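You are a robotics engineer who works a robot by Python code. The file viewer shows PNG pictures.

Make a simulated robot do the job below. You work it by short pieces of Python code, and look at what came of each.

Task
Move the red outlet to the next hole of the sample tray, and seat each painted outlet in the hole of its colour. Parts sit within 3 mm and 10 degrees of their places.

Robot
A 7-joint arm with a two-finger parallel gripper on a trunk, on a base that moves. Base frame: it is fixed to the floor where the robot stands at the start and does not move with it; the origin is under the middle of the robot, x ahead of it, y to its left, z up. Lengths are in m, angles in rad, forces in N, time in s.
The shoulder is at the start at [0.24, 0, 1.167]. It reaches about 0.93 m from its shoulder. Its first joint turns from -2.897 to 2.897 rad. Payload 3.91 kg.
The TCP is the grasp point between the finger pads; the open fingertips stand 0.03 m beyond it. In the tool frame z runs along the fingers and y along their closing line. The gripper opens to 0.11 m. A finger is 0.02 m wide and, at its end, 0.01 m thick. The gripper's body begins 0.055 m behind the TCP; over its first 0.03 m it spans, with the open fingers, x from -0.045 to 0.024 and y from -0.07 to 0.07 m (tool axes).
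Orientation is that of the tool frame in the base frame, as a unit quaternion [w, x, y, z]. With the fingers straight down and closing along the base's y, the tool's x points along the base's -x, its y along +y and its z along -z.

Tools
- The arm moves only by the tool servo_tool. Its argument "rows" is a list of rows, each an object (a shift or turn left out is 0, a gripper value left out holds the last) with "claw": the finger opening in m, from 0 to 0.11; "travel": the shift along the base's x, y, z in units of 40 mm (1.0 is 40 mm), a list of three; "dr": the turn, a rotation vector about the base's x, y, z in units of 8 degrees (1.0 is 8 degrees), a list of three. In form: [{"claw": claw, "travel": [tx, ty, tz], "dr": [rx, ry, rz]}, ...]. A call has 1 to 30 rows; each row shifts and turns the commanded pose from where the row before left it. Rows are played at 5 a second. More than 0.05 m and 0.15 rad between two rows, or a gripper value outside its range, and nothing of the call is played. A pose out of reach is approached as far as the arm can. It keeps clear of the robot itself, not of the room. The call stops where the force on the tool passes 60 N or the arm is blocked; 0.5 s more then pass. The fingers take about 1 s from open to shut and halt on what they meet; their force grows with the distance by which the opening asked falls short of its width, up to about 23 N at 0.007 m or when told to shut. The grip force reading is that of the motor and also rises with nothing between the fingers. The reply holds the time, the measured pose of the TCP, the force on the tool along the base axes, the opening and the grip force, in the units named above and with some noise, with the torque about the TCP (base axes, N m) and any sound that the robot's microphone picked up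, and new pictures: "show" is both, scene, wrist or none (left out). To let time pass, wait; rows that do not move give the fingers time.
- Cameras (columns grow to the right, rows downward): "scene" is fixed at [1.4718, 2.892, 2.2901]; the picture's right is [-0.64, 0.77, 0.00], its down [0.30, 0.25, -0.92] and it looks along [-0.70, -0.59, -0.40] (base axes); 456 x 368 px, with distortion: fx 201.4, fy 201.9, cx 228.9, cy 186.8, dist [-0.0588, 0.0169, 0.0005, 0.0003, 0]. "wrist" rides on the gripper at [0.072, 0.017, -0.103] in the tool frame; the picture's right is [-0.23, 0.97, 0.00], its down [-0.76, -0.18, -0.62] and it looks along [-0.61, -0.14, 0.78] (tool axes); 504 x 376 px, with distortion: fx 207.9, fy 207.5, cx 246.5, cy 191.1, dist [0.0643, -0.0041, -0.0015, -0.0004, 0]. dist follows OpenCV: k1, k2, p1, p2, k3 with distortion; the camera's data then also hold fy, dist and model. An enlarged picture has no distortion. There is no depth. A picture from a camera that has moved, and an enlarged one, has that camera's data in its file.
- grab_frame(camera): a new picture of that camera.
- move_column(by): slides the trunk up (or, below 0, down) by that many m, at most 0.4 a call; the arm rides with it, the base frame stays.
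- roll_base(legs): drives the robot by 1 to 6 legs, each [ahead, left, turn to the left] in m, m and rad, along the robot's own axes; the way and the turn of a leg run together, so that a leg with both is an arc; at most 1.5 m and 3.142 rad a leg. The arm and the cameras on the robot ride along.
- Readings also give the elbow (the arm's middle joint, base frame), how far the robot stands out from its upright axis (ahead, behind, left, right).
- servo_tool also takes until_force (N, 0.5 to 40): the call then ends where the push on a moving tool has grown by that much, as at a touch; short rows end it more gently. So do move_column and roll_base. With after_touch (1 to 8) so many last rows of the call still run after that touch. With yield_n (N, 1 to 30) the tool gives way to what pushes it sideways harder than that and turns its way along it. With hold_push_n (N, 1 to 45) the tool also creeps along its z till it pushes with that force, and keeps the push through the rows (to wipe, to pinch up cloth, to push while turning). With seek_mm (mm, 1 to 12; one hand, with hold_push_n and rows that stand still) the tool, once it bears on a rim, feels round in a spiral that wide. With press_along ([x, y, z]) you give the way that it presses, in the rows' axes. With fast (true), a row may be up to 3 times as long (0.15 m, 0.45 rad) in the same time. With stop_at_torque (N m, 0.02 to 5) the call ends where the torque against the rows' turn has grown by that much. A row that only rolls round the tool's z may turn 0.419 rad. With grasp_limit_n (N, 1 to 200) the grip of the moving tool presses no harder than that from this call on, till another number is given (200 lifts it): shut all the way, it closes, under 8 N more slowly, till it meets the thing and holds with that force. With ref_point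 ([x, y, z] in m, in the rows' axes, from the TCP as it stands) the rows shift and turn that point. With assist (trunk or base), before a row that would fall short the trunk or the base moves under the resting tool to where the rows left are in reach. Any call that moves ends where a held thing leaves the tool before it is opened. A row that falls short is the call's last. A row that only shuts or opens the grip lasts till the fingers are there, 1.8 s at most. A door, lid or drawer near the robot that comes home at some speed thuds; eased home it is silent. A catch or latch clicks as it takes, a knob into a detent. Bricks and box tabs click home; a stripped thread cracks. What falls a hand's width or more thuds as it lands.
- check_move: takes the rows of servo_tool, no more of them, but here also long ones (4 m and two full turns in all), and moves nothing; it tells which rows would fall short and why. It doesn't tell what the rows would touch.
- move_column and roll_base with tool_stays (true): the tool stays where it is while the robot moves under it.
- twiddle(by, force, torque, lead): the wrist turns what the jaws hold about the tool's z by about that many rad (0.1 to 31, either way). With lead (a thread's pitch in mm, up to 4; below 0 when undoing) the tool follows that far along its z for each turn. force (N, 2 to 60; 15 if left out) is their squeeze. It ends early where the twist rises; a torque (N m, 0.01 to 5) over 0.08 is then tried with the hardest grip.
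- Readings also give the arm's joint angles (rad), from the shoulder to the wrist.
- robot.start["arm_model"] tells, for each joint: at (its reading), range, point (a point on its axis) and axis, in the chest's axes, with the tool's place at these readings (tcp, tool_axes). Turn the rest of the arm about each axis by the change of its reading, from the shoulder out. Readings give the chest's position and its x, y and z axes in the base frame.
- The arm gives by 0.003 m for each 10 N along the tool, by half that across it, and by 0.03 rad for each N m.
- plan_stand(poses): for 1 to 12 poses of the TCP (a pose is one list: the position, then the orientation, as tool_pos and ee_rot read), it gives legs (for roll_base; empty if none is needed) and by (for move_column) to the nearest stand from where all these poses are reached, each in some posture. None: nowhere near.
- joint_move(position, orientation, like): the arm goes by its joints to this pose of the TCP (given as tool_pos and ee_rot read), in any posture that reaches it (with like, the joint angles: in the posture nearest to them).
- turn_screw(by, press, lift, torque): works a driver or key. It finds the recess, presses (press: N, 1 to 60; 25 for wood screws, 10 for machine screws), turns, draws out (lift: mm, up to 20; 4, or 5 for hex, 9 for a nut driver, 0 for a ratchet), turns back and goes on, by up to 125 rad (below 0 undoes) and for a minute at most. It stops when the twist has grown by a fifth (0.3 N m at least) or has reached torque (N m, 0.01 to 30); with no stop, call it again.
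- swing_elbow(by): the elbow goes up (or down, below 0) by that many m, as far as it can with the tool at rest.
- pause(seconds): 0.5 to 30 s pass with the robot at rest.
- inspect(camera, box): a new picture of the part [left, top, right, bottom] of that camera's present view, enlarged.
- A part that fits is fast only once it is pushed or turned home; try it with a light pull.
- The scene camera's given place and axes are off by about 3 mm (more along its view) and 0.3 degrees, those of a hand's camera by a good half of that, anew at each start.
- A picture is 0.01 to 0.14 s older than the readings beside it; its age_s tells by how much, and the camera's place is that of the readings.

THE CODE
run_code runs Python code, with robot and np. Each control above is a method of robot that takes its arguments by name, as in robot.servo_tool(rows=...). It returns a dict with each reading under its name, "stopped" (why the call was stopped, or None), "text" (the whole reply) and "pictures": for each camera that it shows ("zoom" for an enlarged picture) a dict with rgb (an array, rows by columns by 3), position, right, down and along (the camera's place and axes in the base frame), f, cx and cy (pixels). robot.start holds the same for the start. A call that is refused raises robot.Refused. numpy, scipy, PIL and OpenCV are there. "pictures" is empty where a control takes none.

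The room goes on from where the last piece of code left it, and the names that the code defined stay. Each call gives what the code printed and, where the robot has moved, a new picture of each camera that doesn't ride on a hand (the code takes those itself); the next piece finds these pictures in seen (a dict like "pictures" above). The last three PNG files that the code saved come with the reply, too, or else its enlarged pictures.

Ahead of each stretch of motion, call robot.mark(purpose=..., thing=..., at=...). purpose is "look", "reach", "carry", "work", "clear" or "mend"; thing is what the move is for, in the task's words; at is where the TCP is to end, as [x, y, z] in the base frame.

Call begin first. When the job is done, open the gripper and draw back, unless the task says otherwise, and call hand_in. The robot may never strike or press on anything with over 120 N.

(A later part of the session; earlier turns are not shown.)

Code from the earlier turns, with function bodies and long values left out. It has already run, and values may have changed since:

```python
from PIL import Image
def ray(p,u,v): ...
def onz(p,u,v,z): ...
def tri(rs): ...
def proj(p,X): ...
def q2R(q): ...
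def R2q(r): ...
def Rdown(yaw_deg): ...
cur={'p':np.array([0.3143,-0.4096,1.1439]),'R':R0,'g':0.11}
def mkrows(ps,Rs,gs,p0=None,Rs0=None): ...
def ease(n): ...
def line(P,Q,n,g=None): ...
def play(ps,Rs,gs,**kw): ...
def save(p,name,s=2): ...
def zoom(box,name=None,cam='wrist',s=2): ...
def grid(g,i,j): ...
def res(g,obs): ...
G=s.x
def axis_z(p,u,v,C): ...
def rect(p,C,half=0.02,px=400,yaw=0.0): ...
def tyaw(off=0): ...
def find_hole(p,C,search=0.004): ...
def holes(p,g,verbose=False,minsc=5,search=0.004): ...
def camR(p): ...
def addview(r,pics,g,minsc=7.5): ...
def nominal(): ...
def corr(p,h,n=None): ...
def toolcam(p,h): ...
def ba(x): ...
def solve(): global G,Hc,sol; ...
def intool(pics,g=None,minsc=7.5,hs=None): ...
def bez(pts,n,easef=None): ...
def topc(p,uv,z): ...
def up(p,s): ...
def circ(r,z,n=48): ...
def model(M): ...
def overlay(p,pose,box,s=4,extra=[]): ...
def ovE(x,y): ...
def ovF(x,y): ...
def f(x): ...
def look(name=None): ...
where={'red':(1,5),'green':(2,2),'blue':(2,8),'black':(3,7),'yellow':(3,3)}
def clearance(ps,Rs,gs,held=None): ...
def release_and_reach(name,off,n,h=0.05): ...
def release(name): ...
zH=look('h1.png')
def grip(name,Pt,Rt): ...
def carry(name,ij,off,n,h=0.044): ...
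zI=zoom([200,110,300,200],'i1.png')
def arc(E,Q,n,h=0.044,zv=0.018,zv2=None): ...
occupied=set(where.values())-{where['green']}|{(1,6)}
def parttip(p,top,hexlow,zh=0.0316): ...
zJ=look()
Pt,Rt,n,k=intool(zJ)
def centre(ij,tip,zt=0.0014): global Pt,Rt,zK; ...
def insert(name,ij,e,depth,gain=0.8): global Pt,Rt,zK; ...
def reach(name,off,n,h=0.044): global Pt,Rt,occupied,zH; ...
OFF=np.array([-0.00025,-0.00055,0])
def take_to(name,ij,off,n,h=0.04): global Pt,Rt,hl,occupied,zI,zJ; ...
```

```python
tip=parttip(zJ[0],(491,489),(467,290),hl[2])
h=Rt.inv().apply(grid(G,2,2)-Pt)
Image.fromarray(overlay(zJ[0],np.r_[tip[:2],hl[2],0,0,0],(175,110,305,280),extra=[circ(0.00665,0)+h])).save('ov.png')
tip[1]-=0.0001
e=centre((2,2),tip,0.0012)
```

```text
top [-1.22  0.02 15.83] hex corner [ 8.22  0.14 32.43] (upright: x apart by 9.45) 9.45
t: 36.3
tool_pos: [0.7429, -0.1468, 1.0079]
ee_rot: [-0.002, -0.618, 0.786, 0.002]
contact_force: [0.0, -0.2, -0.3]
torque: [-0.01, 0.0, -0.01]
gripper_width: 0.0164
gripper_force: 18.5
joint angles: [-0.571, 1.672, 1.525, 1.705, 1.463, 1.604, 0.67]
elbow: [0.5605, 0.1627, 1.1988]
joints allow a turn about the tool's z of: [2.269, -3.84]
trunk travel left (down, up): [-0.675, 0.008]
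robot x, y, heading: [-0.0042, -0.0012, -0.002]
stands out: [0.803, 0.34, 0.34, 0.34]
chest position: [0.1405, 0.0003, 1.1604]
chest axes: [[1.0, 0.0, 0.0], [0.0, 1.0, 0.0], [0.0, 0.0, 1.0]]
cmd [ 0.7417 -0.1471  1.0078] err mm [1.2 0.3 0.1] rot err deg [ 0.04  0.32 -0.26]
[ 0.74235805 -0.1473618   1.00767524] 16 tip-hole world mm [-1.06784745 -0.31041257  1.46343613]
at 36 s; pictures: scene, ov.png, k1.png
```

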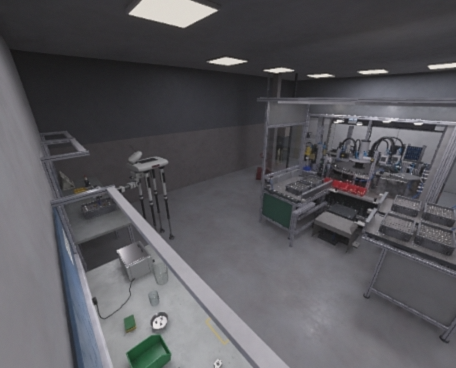

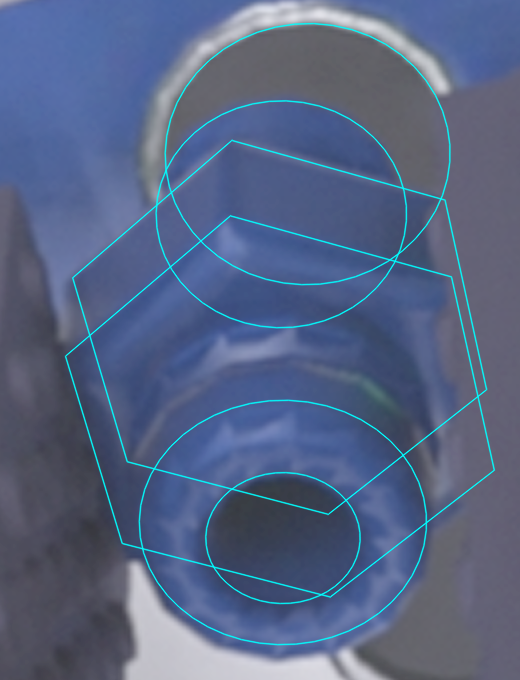

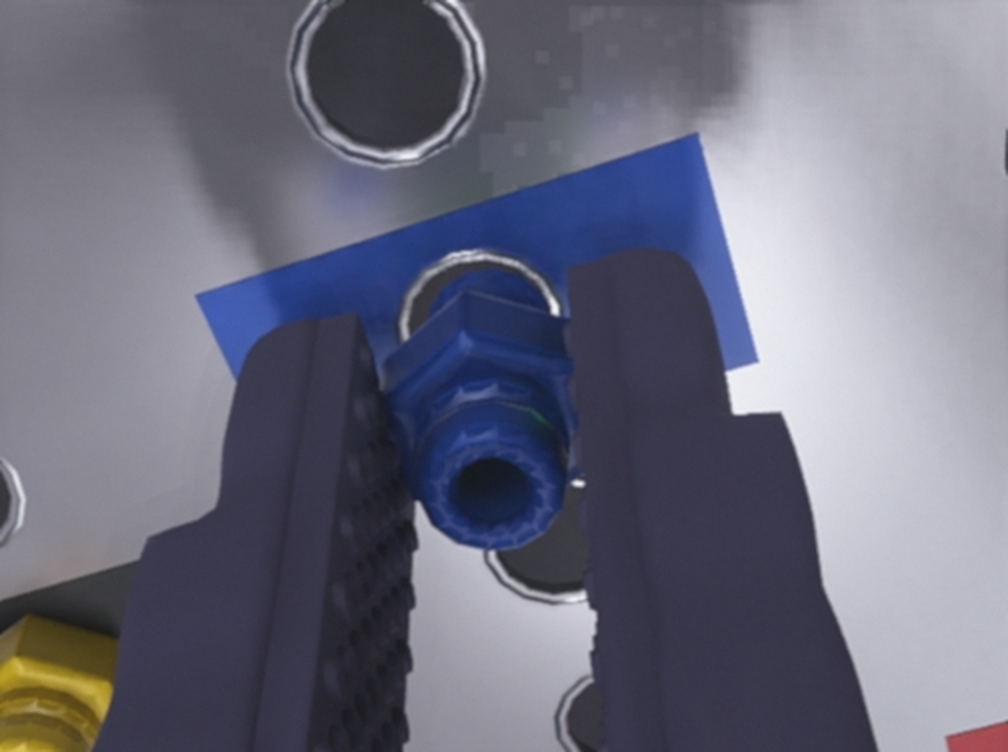

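```python
def insert(name,ij,e,c):
    global Pt,Rt,zK
    P0=cur['p'].copy();Q=cur['R'];c=np.array([c[0],c[1],0])
    depth=e[2]+0.0113+0.0003
    zs=[0.0003]+list(np.arange(0.001,e[2]+0.002,0.001))
    z=zs[-1]
    zs+=[z+0.0018]+list(np.linspace(z+0.0018,depth-0.001,4)[1:])+[depth]
    ps=[P0+c-[0,0,a] for a in zs]
    r=play(ps,[Q]*len(ps),[None]*len(ps),until_force=4)
    if r['stopped'] is not None: cur['R']=Q
    zK=look('k1.png')
    Pt,Rt,n,k=intool(zK);e=Pt+Rt.apply(tip)-grid(G,*ij)
    print(Pt,k,'offset',((Pt-cur['p'])*1e3).round(2),'tip-hole world mm',e*1e3)
    return r,e
r,e=insert('blue',(2,2),e,(0.00115,0.00035))
```

```text
t: 38.4
tool_pos: [0.7432, -0.1484, 0.9947]
ee_rot: [-0.002, -0.618, 0.786, 0.002]
contact_force: [0.6, -0.1, 0.2]
torque: [0.0, -0.02, -0.02]
gripper_width: 0.0164
gripper_force: 18.1
joint angles: [-0.571, 1.656, 1.545, 1.705, 1.48, 1.588, 0.67]
elbow: [0.5591, 0.165, 1.1896]
joints allow a turn about the tool's z of: [2.269, -3.84]
trunk travel left (down, up): [-0.675, 0.008]
robot x, y, heading: [-0.0042, -0.0012, -0.002]
stands out: [0.804, 0.34, 0.34, 0.34]
chest position: [0.1405, 0.0003, 1.1604]
chest axes: [[1.0, 0.0, 0.0], [0.0, 1.0, 0.0], [0.0, 0.0, 1.0]]
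cmd [ 0.7429 -0.1468  0.9947] err mm [ 0.3 -1.6 -0. ] rot err deg [ 0.04  0.32 -0.26]
[ 0.74310222 -0.14746119  0.99498079] 11 offset [ 0.23 -0.71  0.25] tip-hole world mm [ -0.3246809   -0.43027035 -11.23159033]
at 38 s; pictures: scene, k1.png
```

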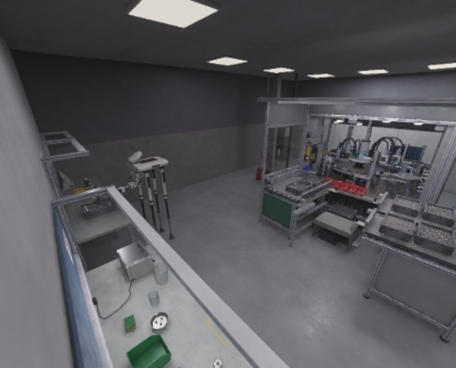

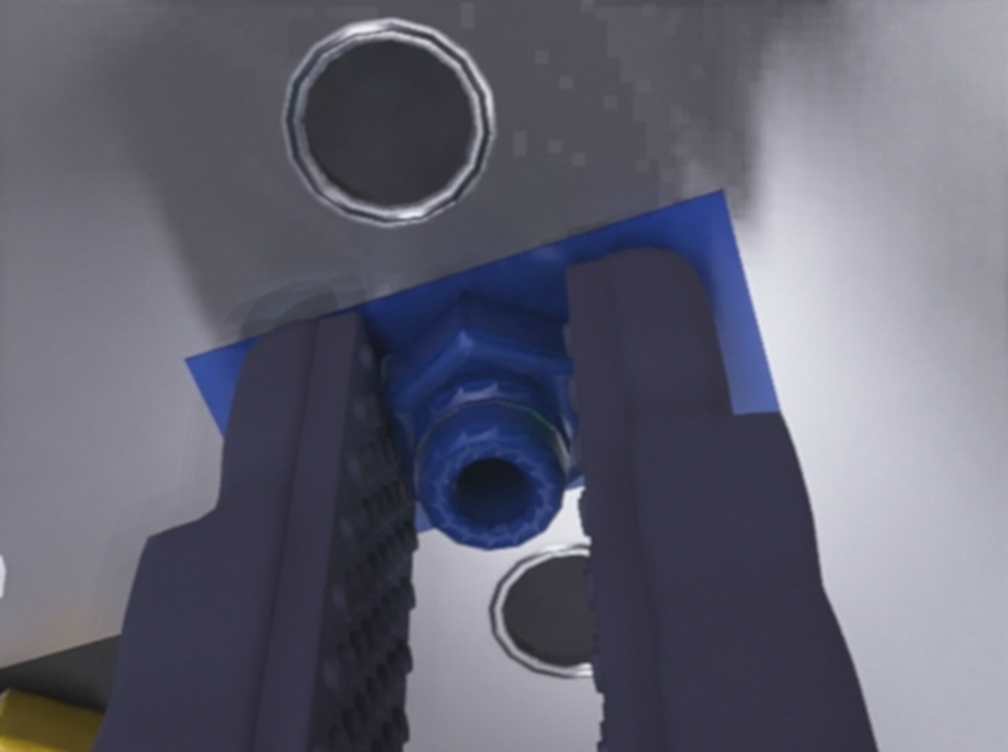

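```python
where['blue']=(2,2)
release('blue')
zR=zoom([200,110,300,200],'r1.png')
r=reach('yellow',-5.5,10,0.038)
```

```text
opened 0.0341 [-0.5, 0.0, -0.4] None
clearance (np.float64(0.0067), 'blue', 0)
t: 41.5
tool_pos: [0.8044, -0.1294, 0.9947]
ee_rot: [-0.002, -0.618, 0.786, 0.002]
contact_force: [0.3, -0.1, 0.5]
torque: [0.01, 0.03, 0.01]
gripper_width: 0.0341
gripper_force: 0.0
joint angles: [-0.513, 1.653, 1.559, 1.471, 1.489, 1.593, 0.848]
elbow: [0.5699, 0.1456, 1.1887]
joints allow a turn about the tool's z of: [2.094, -3.84]
trunk travel left (down, up): [-0.675, 0.008]
robot x, y, heading: [-0.0042, -0.0012, -0.002]
stands out: [0.865, 0.34, 0.34, 0.34]
chest position: [0.1405, 0.0003, 1.1604]
chest axes: [[1.0, 0.0, 0.0], [0.0, 1.0, 0.0], [0.0, 0.0, 1.0]]
cmd [ 0.8038 -0.1283  0.995 ] err mm [ 0.6 -1.1 -0.3] rot err deg [ 0.04  0.32 -0.26]
[ 0.80415289 -0.12826322  0.99477273] offset [ 0.3   0.08 -0.21] 9
hole in tool mm [ 0.49877582  0.64377478 32.29529071]
at 42 s; pictures: scene, r1.png, w.png, h1.png
```

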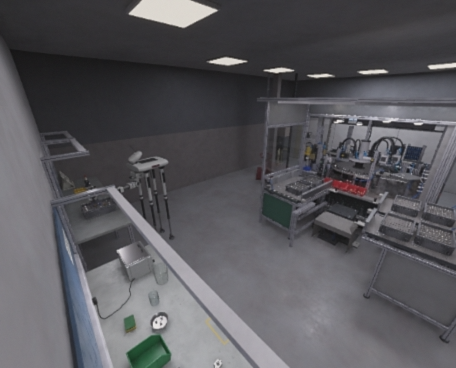

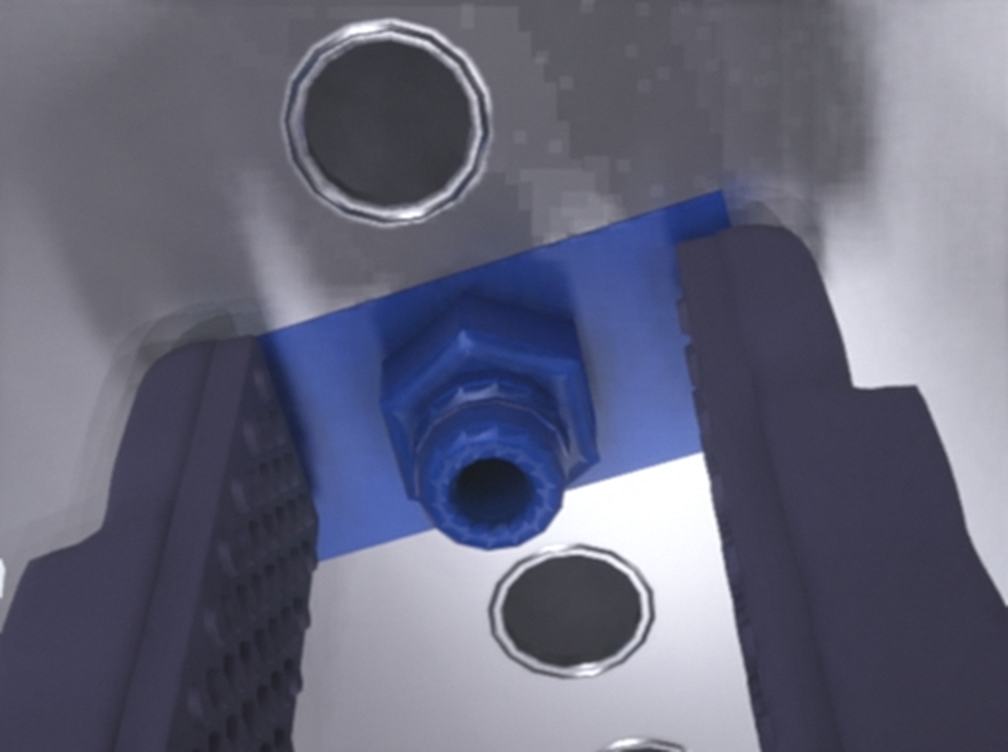

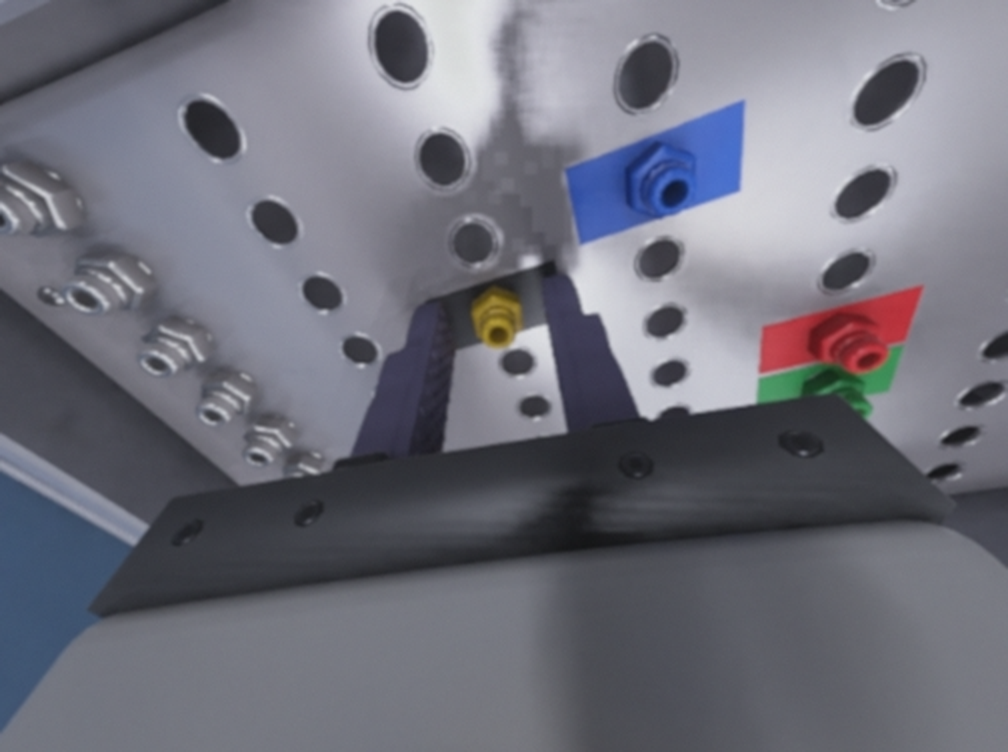

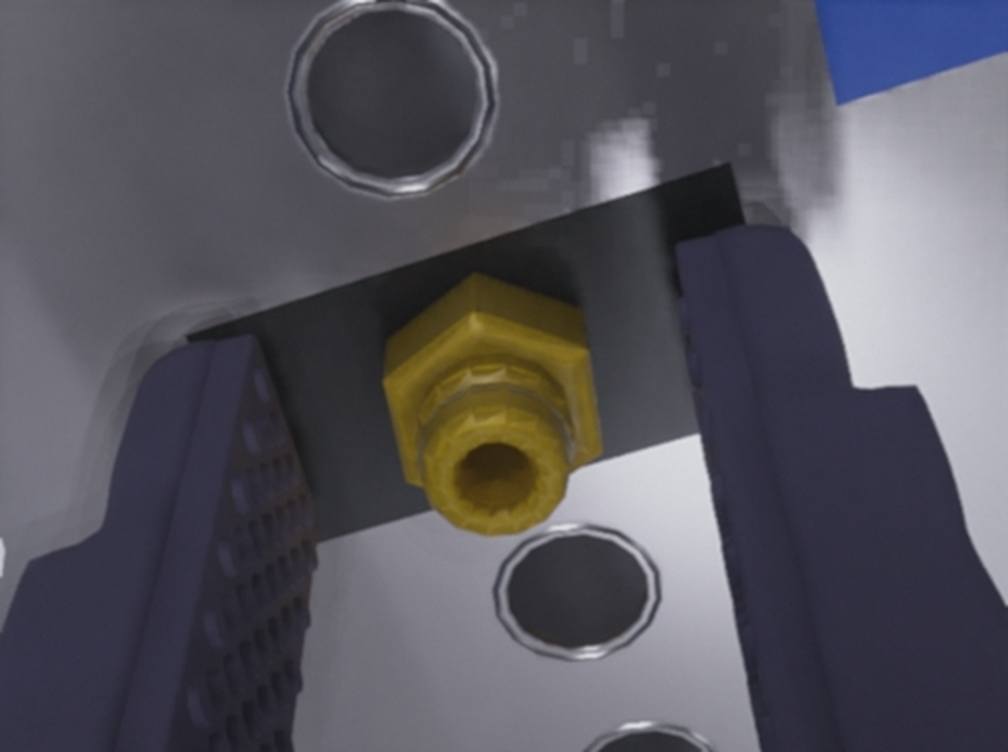

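```python
OFF=np.array([0.0002,-0.0004,0])
r=take_to('yellow',(3,5),6.5,11,0.03)
```

```text
t: 42.4
tool_pos: [0.8037, -0.1286, 0.9931]
ee_rot: [-0.002, -0.618, 0.786, 0.002]
contact_force: [0.5, 0.4, 0.5]
torque: [-0.02, 0.0, -0.01]
gripper_width: 0.0161
gripper_force: 18.3
joint angles: [-0.513, 1.651, 1.56, 1.475, 1.489, 1.592, 0.845]
elbow: [0.5675, 0.1429, 1.1892]
joints allow a turn about the tool's z of: [2.094, -3.84]
trunk travel left (down, up): [-0.675, 0.008]
robot x, y, heading: [-0.0042, -0.0012, -0.002]
stands out: [0.864, 0.34, 0.34, 0.34]
chest position: [0.1405, 0.0003, 1.1604]
chest axes: [[1.0, 0.0, 0.0], [0.0, 1.0, 0.0], [0.0, 0.0, 1.0]]
cmd [ 0.803  -0.1287  0.9943] err mm [ 0.7  0.1 -1.2] rot err deg [ 0.04  0.32 -0.26]
old hole in tool at grasp [-0.46345605  0.07864909 31.20103813] 7
clearance (np.float64(0.0304), 'blue', 1)
t: 44.9
tool_pos: [0.8114, -0.0778, 1.0079]
ee_rot: [-0.001, -0.698, 0.716, 0.0]
contact_force: [0.6, 0.1, -0.4]
torque: [-0.04, 0.01, 0.0]
gripper_width: 0.0161
gripper_force: 18.3
joint angles: [-0.611, 1.66, 1.532, 1.482, 1.482, 1.616, 0.721]
elbow: [0.5547, 0.1777, 1.195]
joints allow a turn about the tool's z of: [2.269, -3.665]
trunk travel left (down, up): [-0.675, 0.008]
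robot x, y, heading: [-0.0042, -0.0012, -0.002]
stands out: [0.868, 0.34, 0.34, 0.34]
chest position: [0.1392, 0.0007, 1.1613]
chest axes: [[1.0, 0.0, 0.0], [0.0, 1.0, 0.0], [0.0, 0.0, 1.0]]
cmd [ 0.8101 -0.0784  1.008 ] err mm [ 1.3  0.6 -0.1] rot err deg [-0.08  0.08 -0.07]
[ 0.81030199 -0.07740079  1.00952679] offset [0.21 1.04 1.55] 9
hole in tool mm [ 0.92227392 -0.09053241 47.04942879]
at 45 s; pictures: scene, j1.png
```

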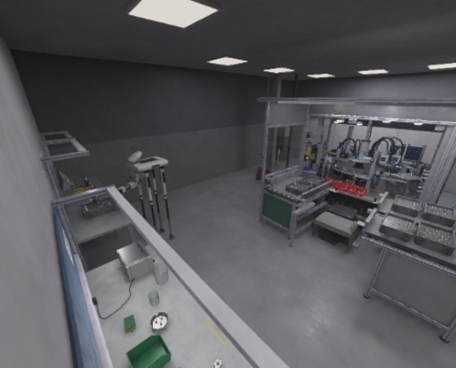

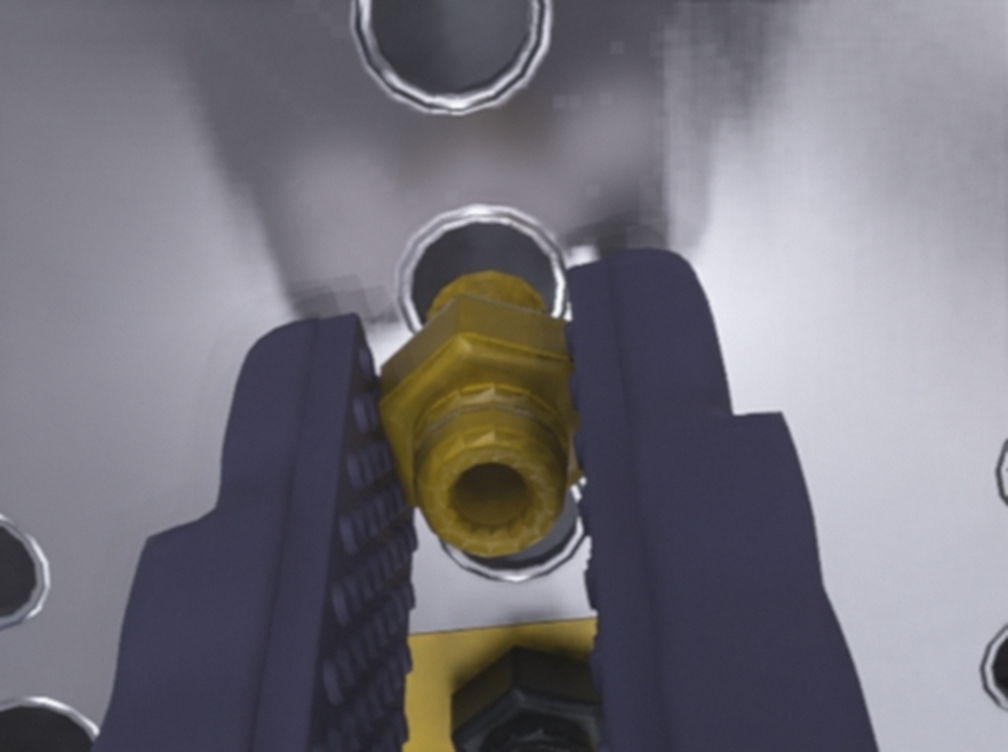

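```python
def look(name=None):
    z=[zoom([200,110,300,200],name),zoom([190,10,310,110]),zoom([190,70,310,160]),zoom([90,20,220,120]),zoom([90,100,210,200]),zoom([280,20,410,120]),zoom([280,100,400,200])]
    return z
zJ=look()
hs=[(p,holes(corr(p,Hc),G,minsc=7.5)) for p in zJ]
Pt,Rt,nn,k=intool(None,hs=hs);print(Pt,'offset',((Pt-cur['p'])*1e3).round(2),k,np.degrees((Rt*cur['R'].inv()).as_rotvec()))
for p,d in hs:
    for ij,uv in d.items(): print(ij,(proj(corr(p,Hc,nn),grid(G,*ij))[0]-uv).round(1),end='; ')
h=Rt.inv().apply(grid(G,3,5)-Pt);print('\nhole in tool',h*1e3)
tip=parttip(zJ[0],(490,494),(463,294),hl[2])
Image.fromarray(overlay(zJ[0],np.r_[tip[:2],hl[2],0,0,0],(175,95,305,285),extra=[circ(0.00665,0)+h])).save('ov.png')
```

```text
[ 0.81032111 -0.07736482  1.00939825] offset [0.23 1.07 1.42] 9 [-0.08729673  0.10259103 -0.00909124]
(3, 3) [-0.2  0.1]; (3, 4) [0.2 0. ]; (4, 6) [-0.3 -0.2]; (2, 3) [0.1 0. ]; (2, 4) [0.  0.2]; (1, 7) [0.  0.2]; (2, 5) [ 0.  -0.1]; (2, 6) [ 0.  -0.2]; (2, 7) [ 0.1 -0.2]; 
hole in tool [ 0.93826344 -0.08559255 46.92134307]
top [-8.90e-01  1.00e-02  1.46e+01] hex corner [ 8.53 -0.12 31.2 ] (upright: x apart by 9.45) 9.43
at 45 s; pictures: ov.png
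```

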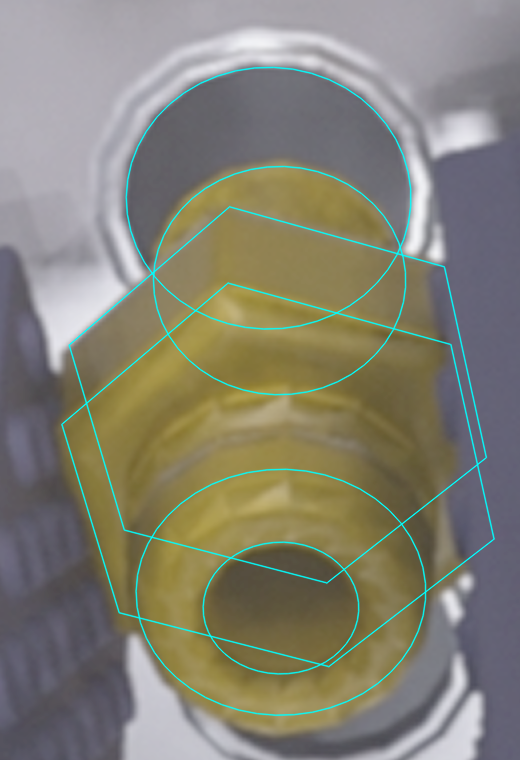

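```python
tip[1]=-0.00007
def centre(ij,tip,zt=0.0016,rev=0.3):
    global Pt,Rt,zK
    e=Pt+Rt.apply(tip)-grid(G,*ij)
    e=e-rev*((Pt-cur['p'])-OFF)
    T=cur['p']-[e[0],e[1],e[2]-zt]
    mid=cur['p']+(T-cur['p'])*[0.8,0.8,0.5]
    r=play([mid,T],[cur['R']]*2,[None]*2)
    zK=look('k1.png')
    Pt,Rt,n,k=intool(zK);e=Pt+Rt.apply(tip)-grid(G,*ij)
    print(Pt,k,'offset',((Pt-cur['p'])*1e3).round(2),'tip-hole world mm',e*1e3)
    return e
e=centre((3,5),tip)
```

```text
t: 45.6
tool_pos: [0.8114, -0.0803, 1.0058]
ee_rot: [-0.001, -0.698, 0.716, 0.0]
contact_force: [-0.5, 0.4, 0.2]
torque: [-0.01, 0.0, 0.0]
gripper_width: 0.0161
gripper_force: 18.8
joint angles: [-0.606, 1.656, 1.536, 1.484, 1.487, 1.613, 0.716]
elbow: [0.555, 0.1774, 1.194]
joints allow a turn about the tool's z of: [2.269, -3.665]
trunk travel left (down, up): [-0.675, 0.008]
robot x, y, heading: [-0.0042, -0.0012, -0.002]
stands out: [0.867, 0.34, 0.34, 0.34]
chest position: [0.1392, 0.0007, 1.1613]
chest axes: [[1.0, 0.0, 0.0], [0.0, 1.0, 0.0], [0.0, 0.0, 1.0]]
cmd [ 0.8101 -0.0798  1.0056] err mm [ 1.3 -0.5  0.2] rot err deg [-0.08  0.08 -0.07]
[ 0.8101133  -0.07980536  1.00601993] 7 offset [0.05 0.03 0.43] tip-hole world mm [-0.20623118 -0.66750155  1.03788401]
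at 46 s; pictures: scene, k1.png
```

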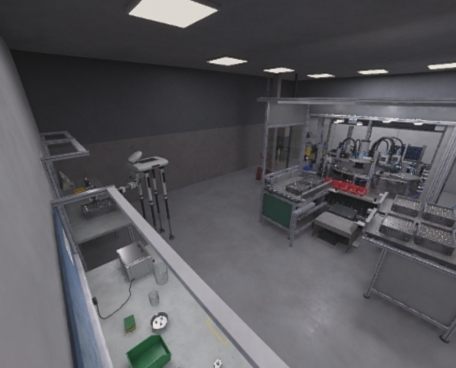

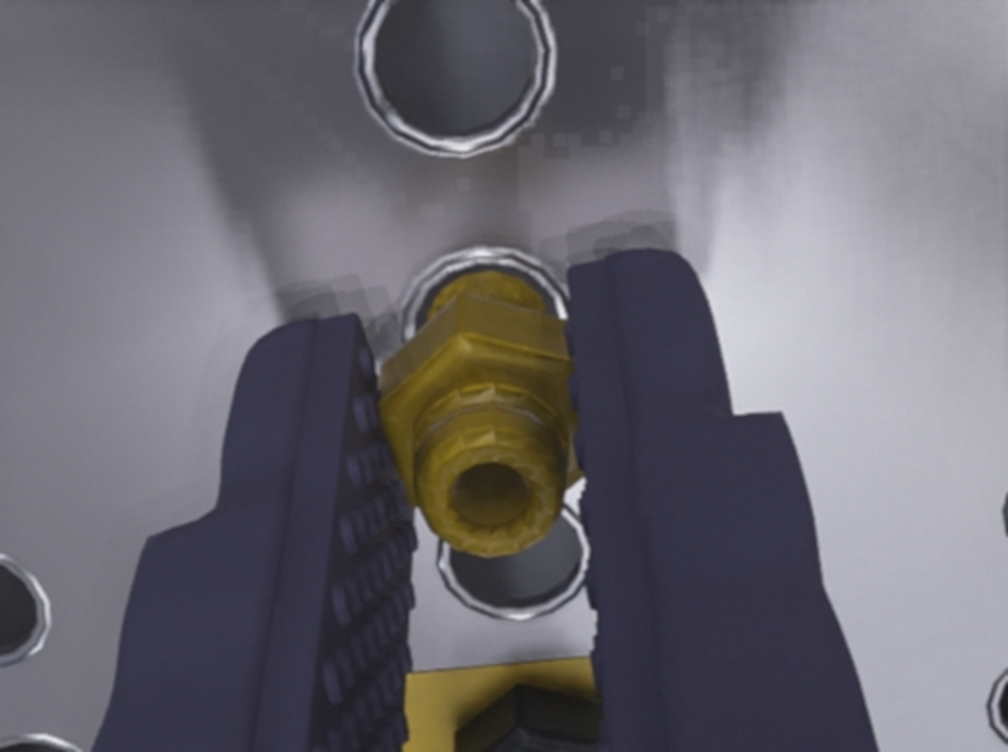

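```python
r,e=insert('yellow',(3,5),e,(0.0002,0.0008))
```

```text
t: 47.8
tool_pos: [0.8113, -0.0788, 0.9937]
ee_rot: [0.0, -0.698, 0.716, 0.0]
contact_force: [0.2, -0.1, 0.7]
torque: [-0.01, -0.02, -0.02]
gripper_width: 0.0161
gripper_force: 18.8
joint angles: [-0.611, 1.641, 1.552, 1.491, 1.501, 1.595, 0.716]
elbow: [0.5557, 0.1771, 1.1846]
joints allow a turn about the tool's z of: [2.269, -3.665]
trunk travel left (down, up): [-0.675, 0.008]
robot x, y, heading: [-0.0042, -0.0012, -0.002]
stands out: [0.867, 0.34, 0.34, 0.34]
chest position: [0.1391, 0.0007, 1.1614]
chest axes: [[1.0, 0.0, 0.0001], [0.0, 1.0, 0.0], [-0.0001, 0.0, 1.0]]
cmd [ 0.8103 -0.079   0.9929] err mm [1.  0.2 0.8] rot err deg [-0.    0.   -0.07]
[ 0.80972871 -0.07874863  0.99359245] 6 offset [-0.53  0.29  0.64] tip-hole world mm [ -0.52767839   0.3783206  -11.38976935]
at 48 s; pictures: scene, k1.png
```

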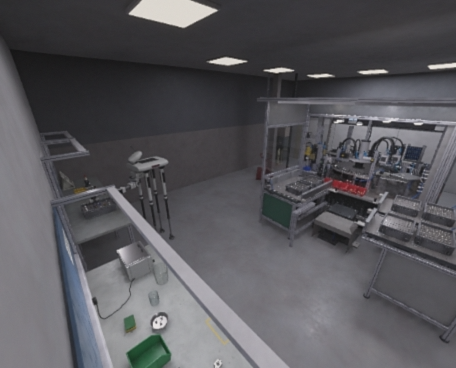

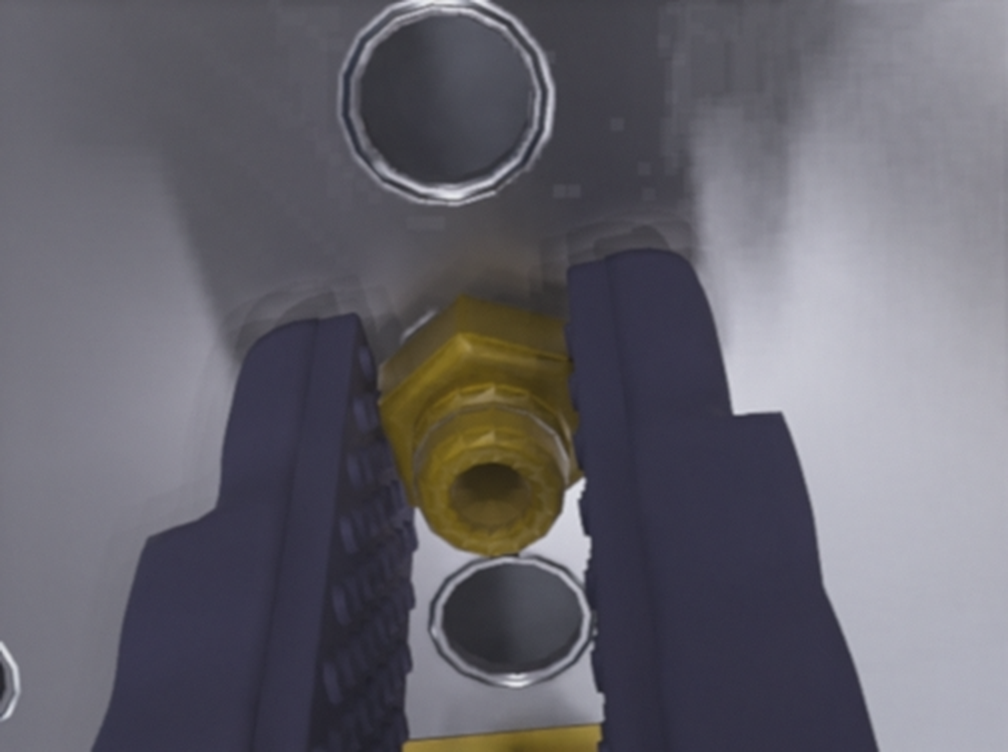

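```python
where['yellow']=(3,5)
release('yellow')
def reach(name,off,n,h=0.044,zv=0.016,d=(0,0)):
    global Pt,Rt,occupied,zH
    E=grid(G,*where[name])+[d[0],d[1],0.032]
    ps,Rs=arc(E,Rdown(tyaw(off)),n,h,zv=zv)
    c=clearance(ps,Rs,[None]*n);print('clearance',c);assert c[0]>0.004
    robot.mark(purpose='reach',thing=name+' outlet',at=[float(a) for a in E])
    r=play(ps,Rs,[None]*n,show='wrist');save(r['pictures']['wrist'],'w.png')
    occupied=set(where.values())
    zH=look('h1.png')
    Pt,Rt,nn,k=intool(zH);print(Pt,'offset',((Pt-cur['p'])*1e3).round(2),k)
    print('hole in tool mm',Rt.inv().apply(grid(G,*where[name])-Pt)*1e3)
    return r
r=reach('black',6.5,9,0.028,0.01)
```

```text
opened 0.0342 [-0.2, 1.0, -0.8] None
clearance (np.float64(0.0072), 'black', 7)
t: 50.6
tool_pos: [0.8185, -0.0292, 0.9936]
ee_rot: [-0.001, -0.698, 0.716, 0.0]
contact_force: [-0.1, 0.2, -0.1]
torque: [0.03, 0.05, 0.01]
gripper_width: 0.0342
gripper_force: 0.1
joint angles: [-0.689, 1.642, 1.552, 1.475, 1.499, 1.597, 0.81]
elbow: [0.5414, 0.2011, 1.1874]
joints allow a turn about the tool's z of: [2.094, -3.84]
trunk travel left (down, up): [-0.675, 0.008]
robot x, y, heading: [-0.0042, -0.0012, -0.002]
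stands out: [0.875, 0.34, 0.34, 0.34]
chest position: [0.1392, 0.0007, 1.1613]
chest axes: [[1.0, 0.0, 0.0], [0.0, 1.0, 0.0], [0.0, 0.0, 1.0]]
cmd [ 0.8173 -0.0282  0.9945] err mm [ 1.2 -1.  -0.9] rot err deg [-0.08  0.08 -0.07]
[ 0.81750284 -0.02917967  0.99460188] offset [ 0.25 -0.97  0.12] 5
hole in tool mm [-1.06803116  0.25273782 32.12032714]
at 51 s; pictures: scene, w.png, h1.png
```

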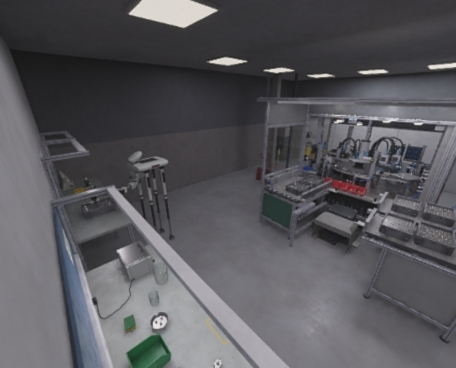

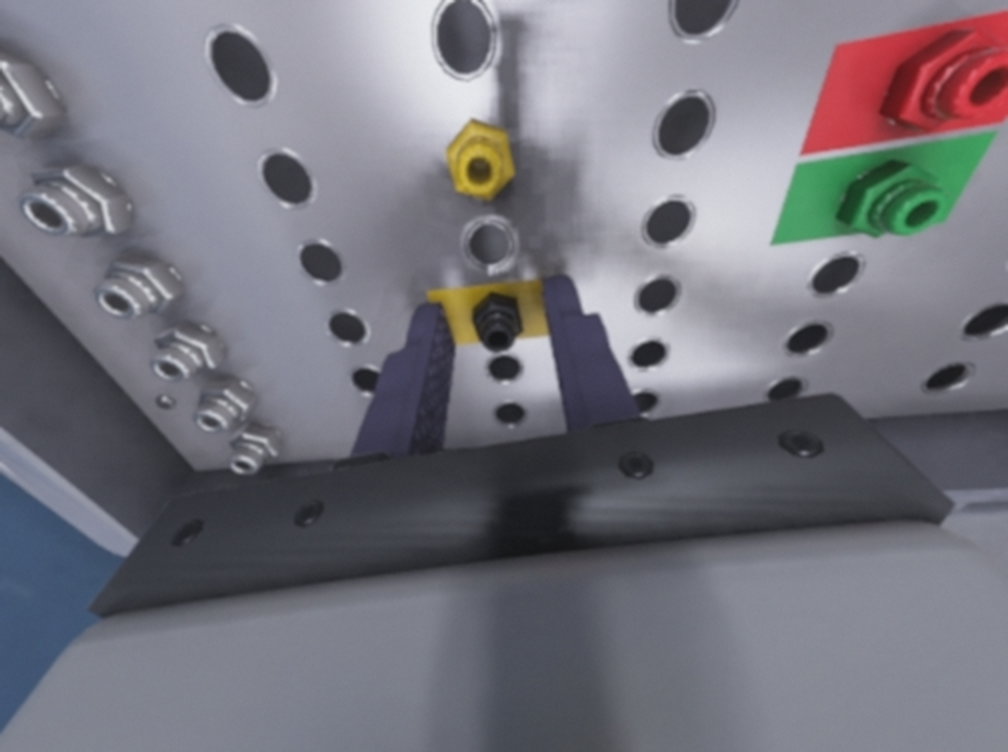

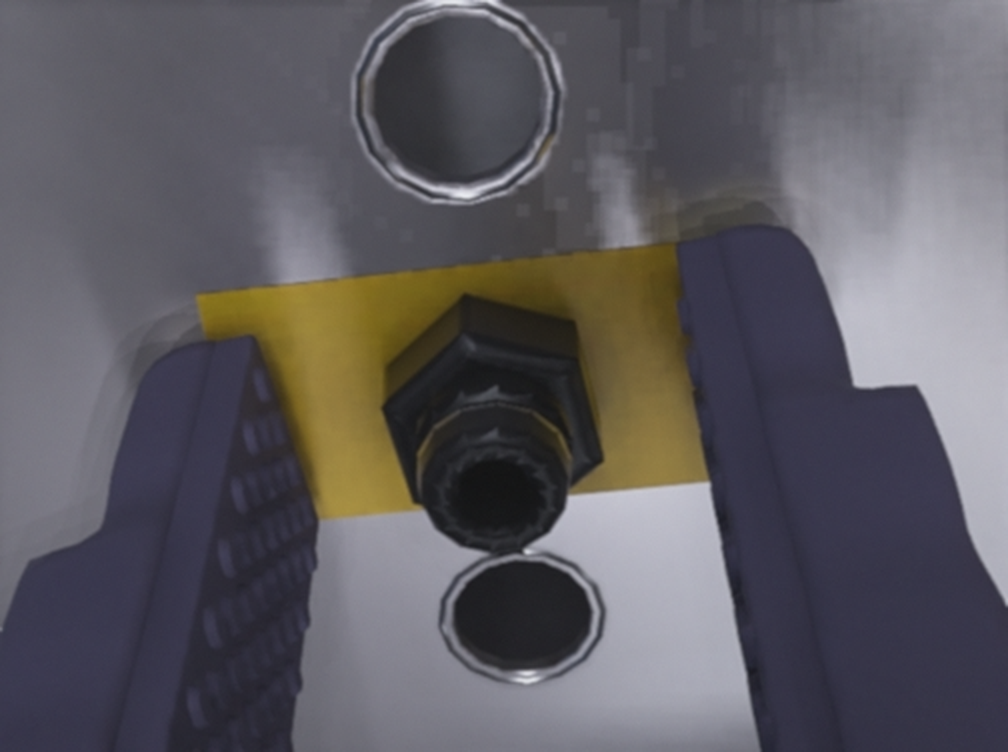

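```python
_intool=intool
def intool(pics,g=None,minsc=5.5,hs=None): return _intool(pics,g,minsc,hs)
OFF=np.array([0.0002,-0.0001,0])
r=take_to('black',(3,3),6.5,14,0.042)
```

```text
t: 51.7
tool_pos: [0.817, -0.0285, 0.9927]
ee_rot: [0.0, -0.698, 0.716, 0.0]
contact_force: [-0.1, 0.1, 0.0]
torque: [-0.02, 0.03, -0.02]
gripper_width: 0.0158
gripper_force: 18.3
joint angles: [-0.695, 1.641, 1.552, 1.482, 1.499, 1.595, 0.81]
elbow: [0.5387, 0.2064, 1.1872]
joints allow a turn about the tool's z of: [2.094, -3.84]
trunk travel left (down, up): [-0.675, 0.008]
robot x, y, heading: [-0.0042, -0.0012, -0.002]
stands out: [0.874, 0.34, 0.34, 0.34]
chest position: [0.1392, 0.0007, 1.1613]
chest axes: [[1.0, 0.0, 0.0], [0.0, 1.0, 0.0], [0.0, 0.0, 1.0]]
cmd [ 0.8169 -0.0271  0.994 ] err mm [ 0.1 -1.4 -1.3] rot err deg [ 0.    0.   -0.07]
old hole in tool at grasp [ 0.45482619 -1.01597733 31.0876226 ] 9
clearance (np.float64(0.0119), 'yellow', 6)
t: 54.8
tool_pos: [0.8011, -0.1274, 1.0077]
ee_rot: [-0.001, -0.698, 0.716, -0.001]
contact_force: [-0.5, 0.2, -0.8]
torque: [0.02, 0.0, -0.03]
gripper_width: 0.0158
gripper_force: 17.8
joint angles: [-0.52, 1.67, 1.548, 1.48, 1.471, 1.6, 0.635]
elbow: [0.5654, 0.1487, 1.1975]
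joints allow a turn about the tool's z of: [2.269, -3.665]
trunk travel left (down, up): [-0.675, 0.008]
robot x, y, heading: [-0.0042, -0.0012, -0.002]
stands out: [0.859, 0.34, 0.34, 0.34]
chest position: [0.1392, 0.0007, 1.1613]
chest axes: [[1.0, 0.0, 0.0], [0.0, 1.0, -0.0001], [0.0, 0.0001, 1.0]]
cmd [ 0.8032 -0.128   1.0079] err mm [-2.1  0.6 -0.2] rot err deg [-0.16  0.   -0.07]
[ 0.80208942 -0.12753367  1.00749507] offset [-1.07  0.45 -0.37] 11
hole in tool mm [ 0.78865641 -1.32992909 45.01904205]
at 55 s; pictures: scene, j1.png
```

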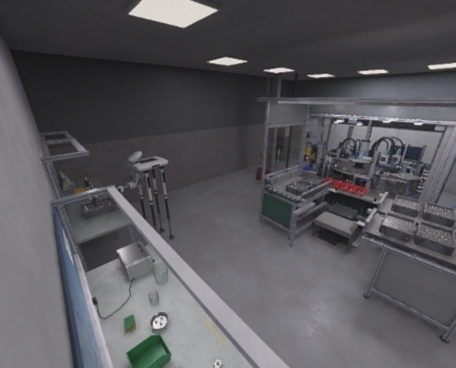

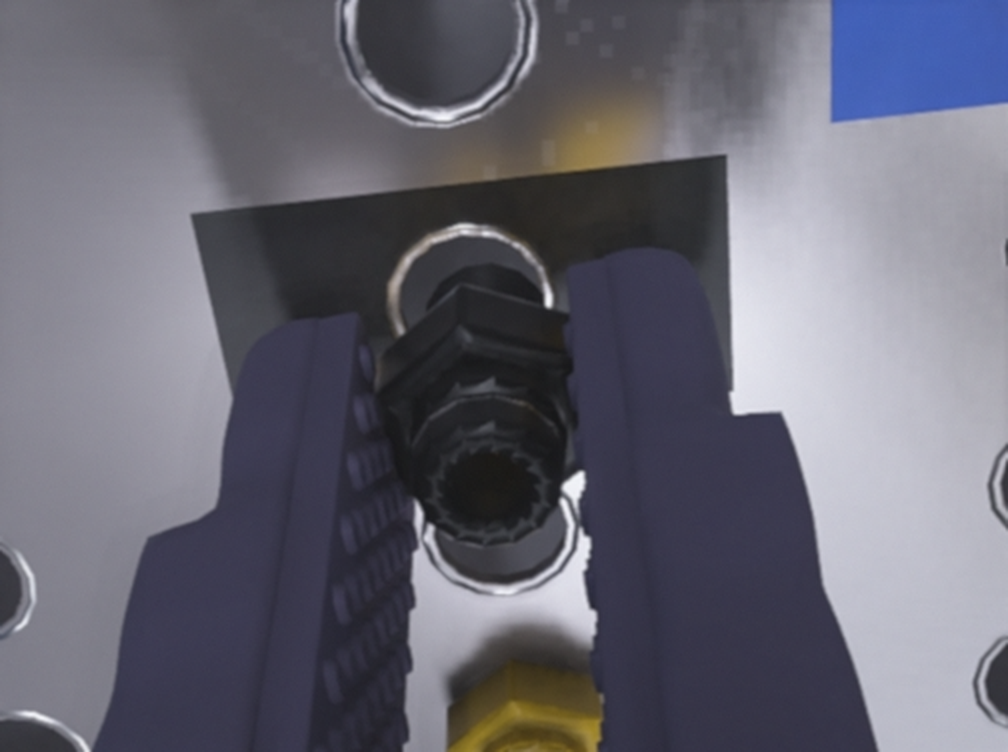

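```python
tip=parttip(zJ[0],(488,484),(462,284),hl[2])
h=Rt.inv().apply(grid(G,3,3)-Pt)
Image.fromarray(overlay(zJ[0],np.r_[tip[:2],hl[2],0,0,0],(175,95,305,285),extra=[circ(0.00665,0)+h])).save('ov.png')
e=Pt+Rt.apply(tip)-grid(G,3,3);print(e*1e3)
```

```text
top [ 0.12  0.08 14.49] hex corner [9.490e+00 2.000e-02 3.109e+01] (upright: x apart by 9.45) 9.37
[-1.39106097  0.70948953  2.63007176]
at 55 s; pictures: ov.png
```

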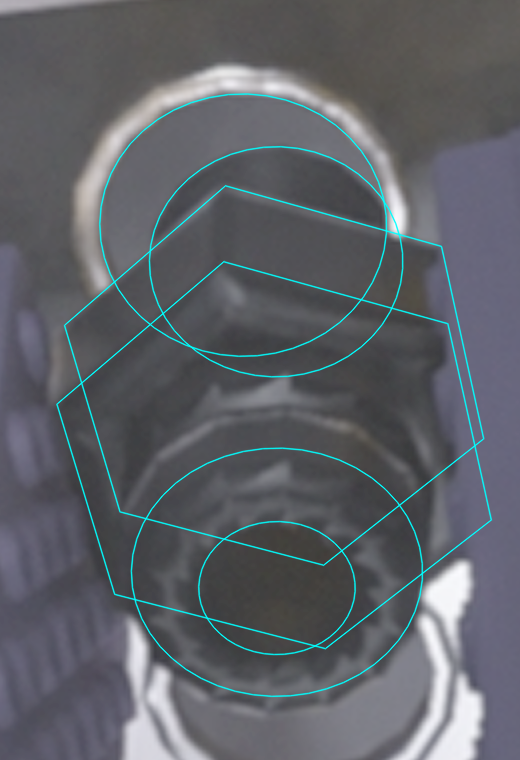

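```python
e=centre((3,3),tip,0.0014,rev=0.45)
```

```text
t: 55.5
tool_pos: [0.8049, -0.1299, 1.0061]
ee_rot: [0.0, -0.698, 0.716, 0.0]
contact_force: [0.2, -0.3, -0.6]
torque: [0.0, 0.04, 0.02]
gripper_width: 0.0158
gripper_force: 18.2
joint angles: [-0.515, 1.669, 1.552, 1.471, 1.473, 1.599, 0.637]
elbow: [0.5704, 0.1462, 1.1972]
joints allow a turn about the tool's z of: [2.269, -3.665]
trunk travel left (down, up): [-0.675, 0.008]
robot x, y, heading: [-0.0042, -0.0012, -0.002]
stands out: [0.861, 0.34, 0.34, 0.34]
chest position: [0.1392, 0.0007, 1.1613]
chest axes: [[1.0, 0.0, 0.0], [0.0, 1.0, 0.0], [0.0, 0.0, 1.0]]
cmd [ 0.804  -0.1284  1.0065] err mm [ 0.9 -1.5 -0.4] rot err deg [ 0.   -0.   -0.07]
[ 0.80375552 -0.12883369  1.00610882] 9 offset [-0.22 -0.39 -0.36] tip-hole world mm [ 0.25850719 -0.54229633  1.24356702]
at 56 s; pictures: scene, k1.png
```

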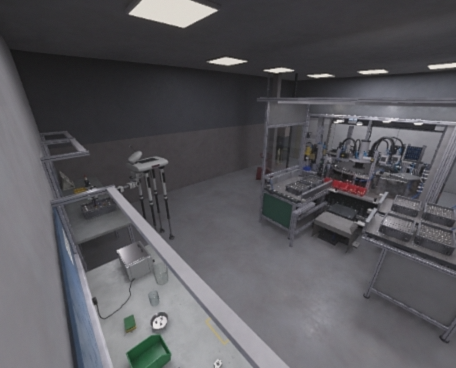

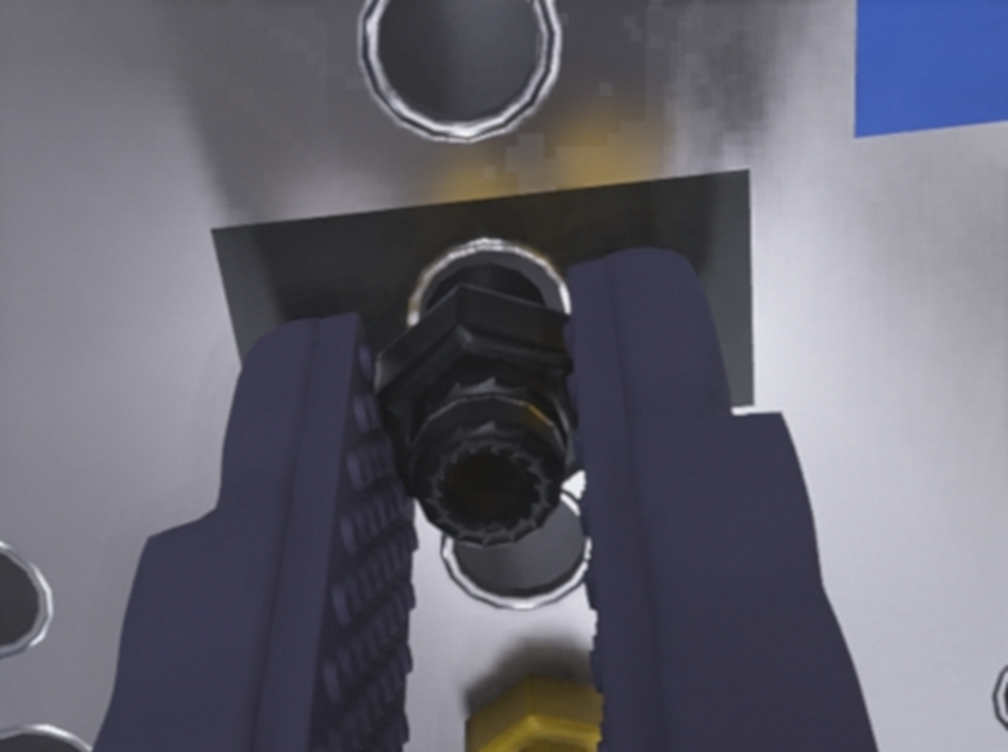

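```python
r,e=insert('black',(3,3),e,(-0.0002,0.00045))
```

```text
t: 57.7
tool_pos: [0.8041, -0.1276, 0.995]
ee_rot: [-0.001, -0.698, 0.716, 0.0]
contact_force: [0.0, 0.0, -0.5]
torque: [-0.03, 0.02, -0.01]
gripper_width: 0.0158
gripper_force: 17.4
joint angles: [-0.518, 1.655, 1.564, 1.478, 1.485, 1.585, 0.635]
elbow: [0.5654, 0.1484, 1.1935]
joints allow a turn about the tool's z of: [2.269, -3.665]
trunk travel left (down, up): [-0.675, 0.008]
robot x, y, heading: [-0.0042, -0.0012, -0.002]
stands out: [0.86, 0.34, 0.34, 0.34]
chest position: [0.1392, 0.0007, 1.1613]
chest axes: [[1.0, 0.0, 0.0], [0.0, 1.0, 0.0], [0.0, 0.0, 1.0]]
cmd [ 0.8038 -0.128   0.9936] err mm [0.3 0.4 1.4] rot err deg [-0.08  0.08 -0.07]
[ 0.80323105 -0.12779238  0.99495852] 10 offset [-0.55  0.2   1.33] tip-hole world mm [-0.25270944  0.49037989 -9.90672157]
at 58 s; pictures: scene, k1.png
```

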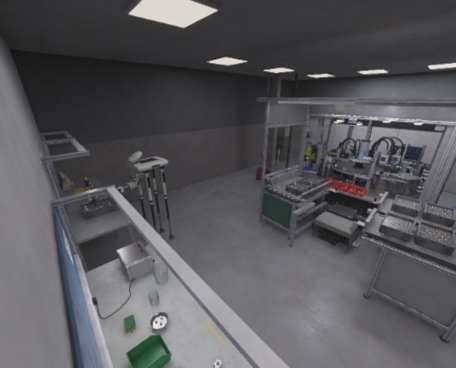

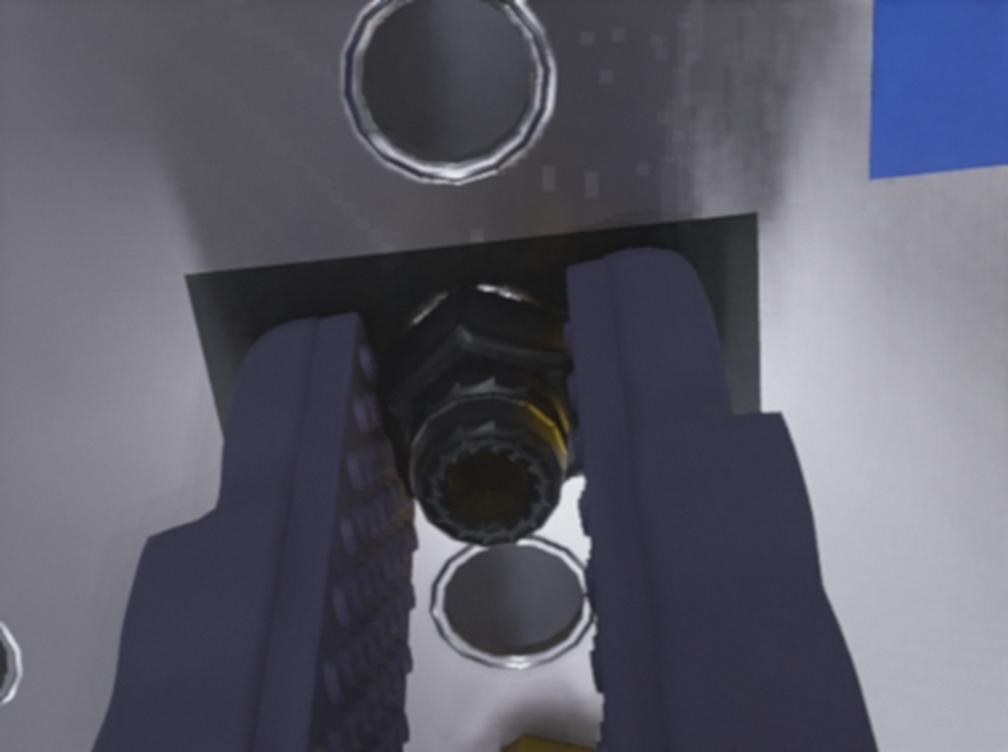

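```python
r=play([cur['p']+[0.0001,-0.0002,-0.0014]],[cur['R']],[None],until_force=4)
cur['R']=Rdown(tyaw(6.5))
where['black']=(3,3)
release('black')
zR=zoom([200,110,300,200],'r1.png')
r=reach('yellow',6.5,9,0.028,0.01,d=(-0.0004,0.0007))
```

```text
t: 58.4
tool_pos: [0.8042, -0.1282, 0.993]
ee_rot: [0.0, -0.698, 0.716, 0.0]
contact_force: [1.3, -0.4, -0.3]
torque: [0.0, 0.02, 0.0]
gripper_width: 0.0158
gripper_force: 17.7
joint angles: [-0.518, 1.655, 1.566, 1.478, 1.487, 1.581, 0.635]
elbow: [0.5675, 0.1465, 1.1918]
joints allow a turn about the tool's z of: [2.269, -3.665]
trunk travel left (down, up): [-0.675, 0.008]
robot x, y, heading: [-0.0042, -0.0012, -0.002]
stands out: [0.861, 0.34, 0.34, 0.34]
chest position: [0.1392, 0.0007, 1.1614]
chest axes: [[1.0, 0.0, 0.0], [0.0, 1.0, 0.0], [0.0, 0.0, 1.0]]
cmd [ 0.8039 -0.1282  0.9922] err mm [ 0.3 -0.   0.8] rot err deg [ 0.   -0.   -0.07]
opened 0.0341 [-0.5, -0.6, 0.6] None
clearance (np.float64(0.0067), 'black', 1)
t: 61.3
tool_pos: [0.8092, -0.0781, 0.9949]
ee_rot: [0.0, -0.698, 0.716, 0.0]
contact_force: [0.7, 0.2, 0.2]
torque: [-0.03, 0.01, 0.02]
gripper_width: 0.0341
gripper_force: 0.0
joint angles: [-0.614, 1.642, 1.552, 1.494, 1.499, 1.593, 0.714]
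elbow: [0.5535, 0.1774, 1.1881]
joints allow a turn about the tool's z of: [2.269, -3.665]
trunk travel left (down, up): [-0.675, 0.008]
robot x, y, heading: [-0.0042, -0.0012, -0.002]
stands out: [0.866, 0.34, 0.34, 0.34]
chest position: [0.1399, -0.0001, 1.1625]
chest axes: [[1.0, 0.0, -0.0001], [0.0, 1.0, 0.0], [0.0001, 0.0, 1.0]]
cmd [ 0.8099 -0.0777  0.9945] err mm [-0.7 -0.4  0.4] rot err deg [ 0.    0.   -0.07]
[ 0.80900117 -0.07786679  0.99465174] offset [-0.9  -0.19  0.17] 8
hole in tool mm [ 0.39930088 -1.33034265 32.17364398]
at 61 s; pictures: scene, r1.png, w.png, h1.png
```

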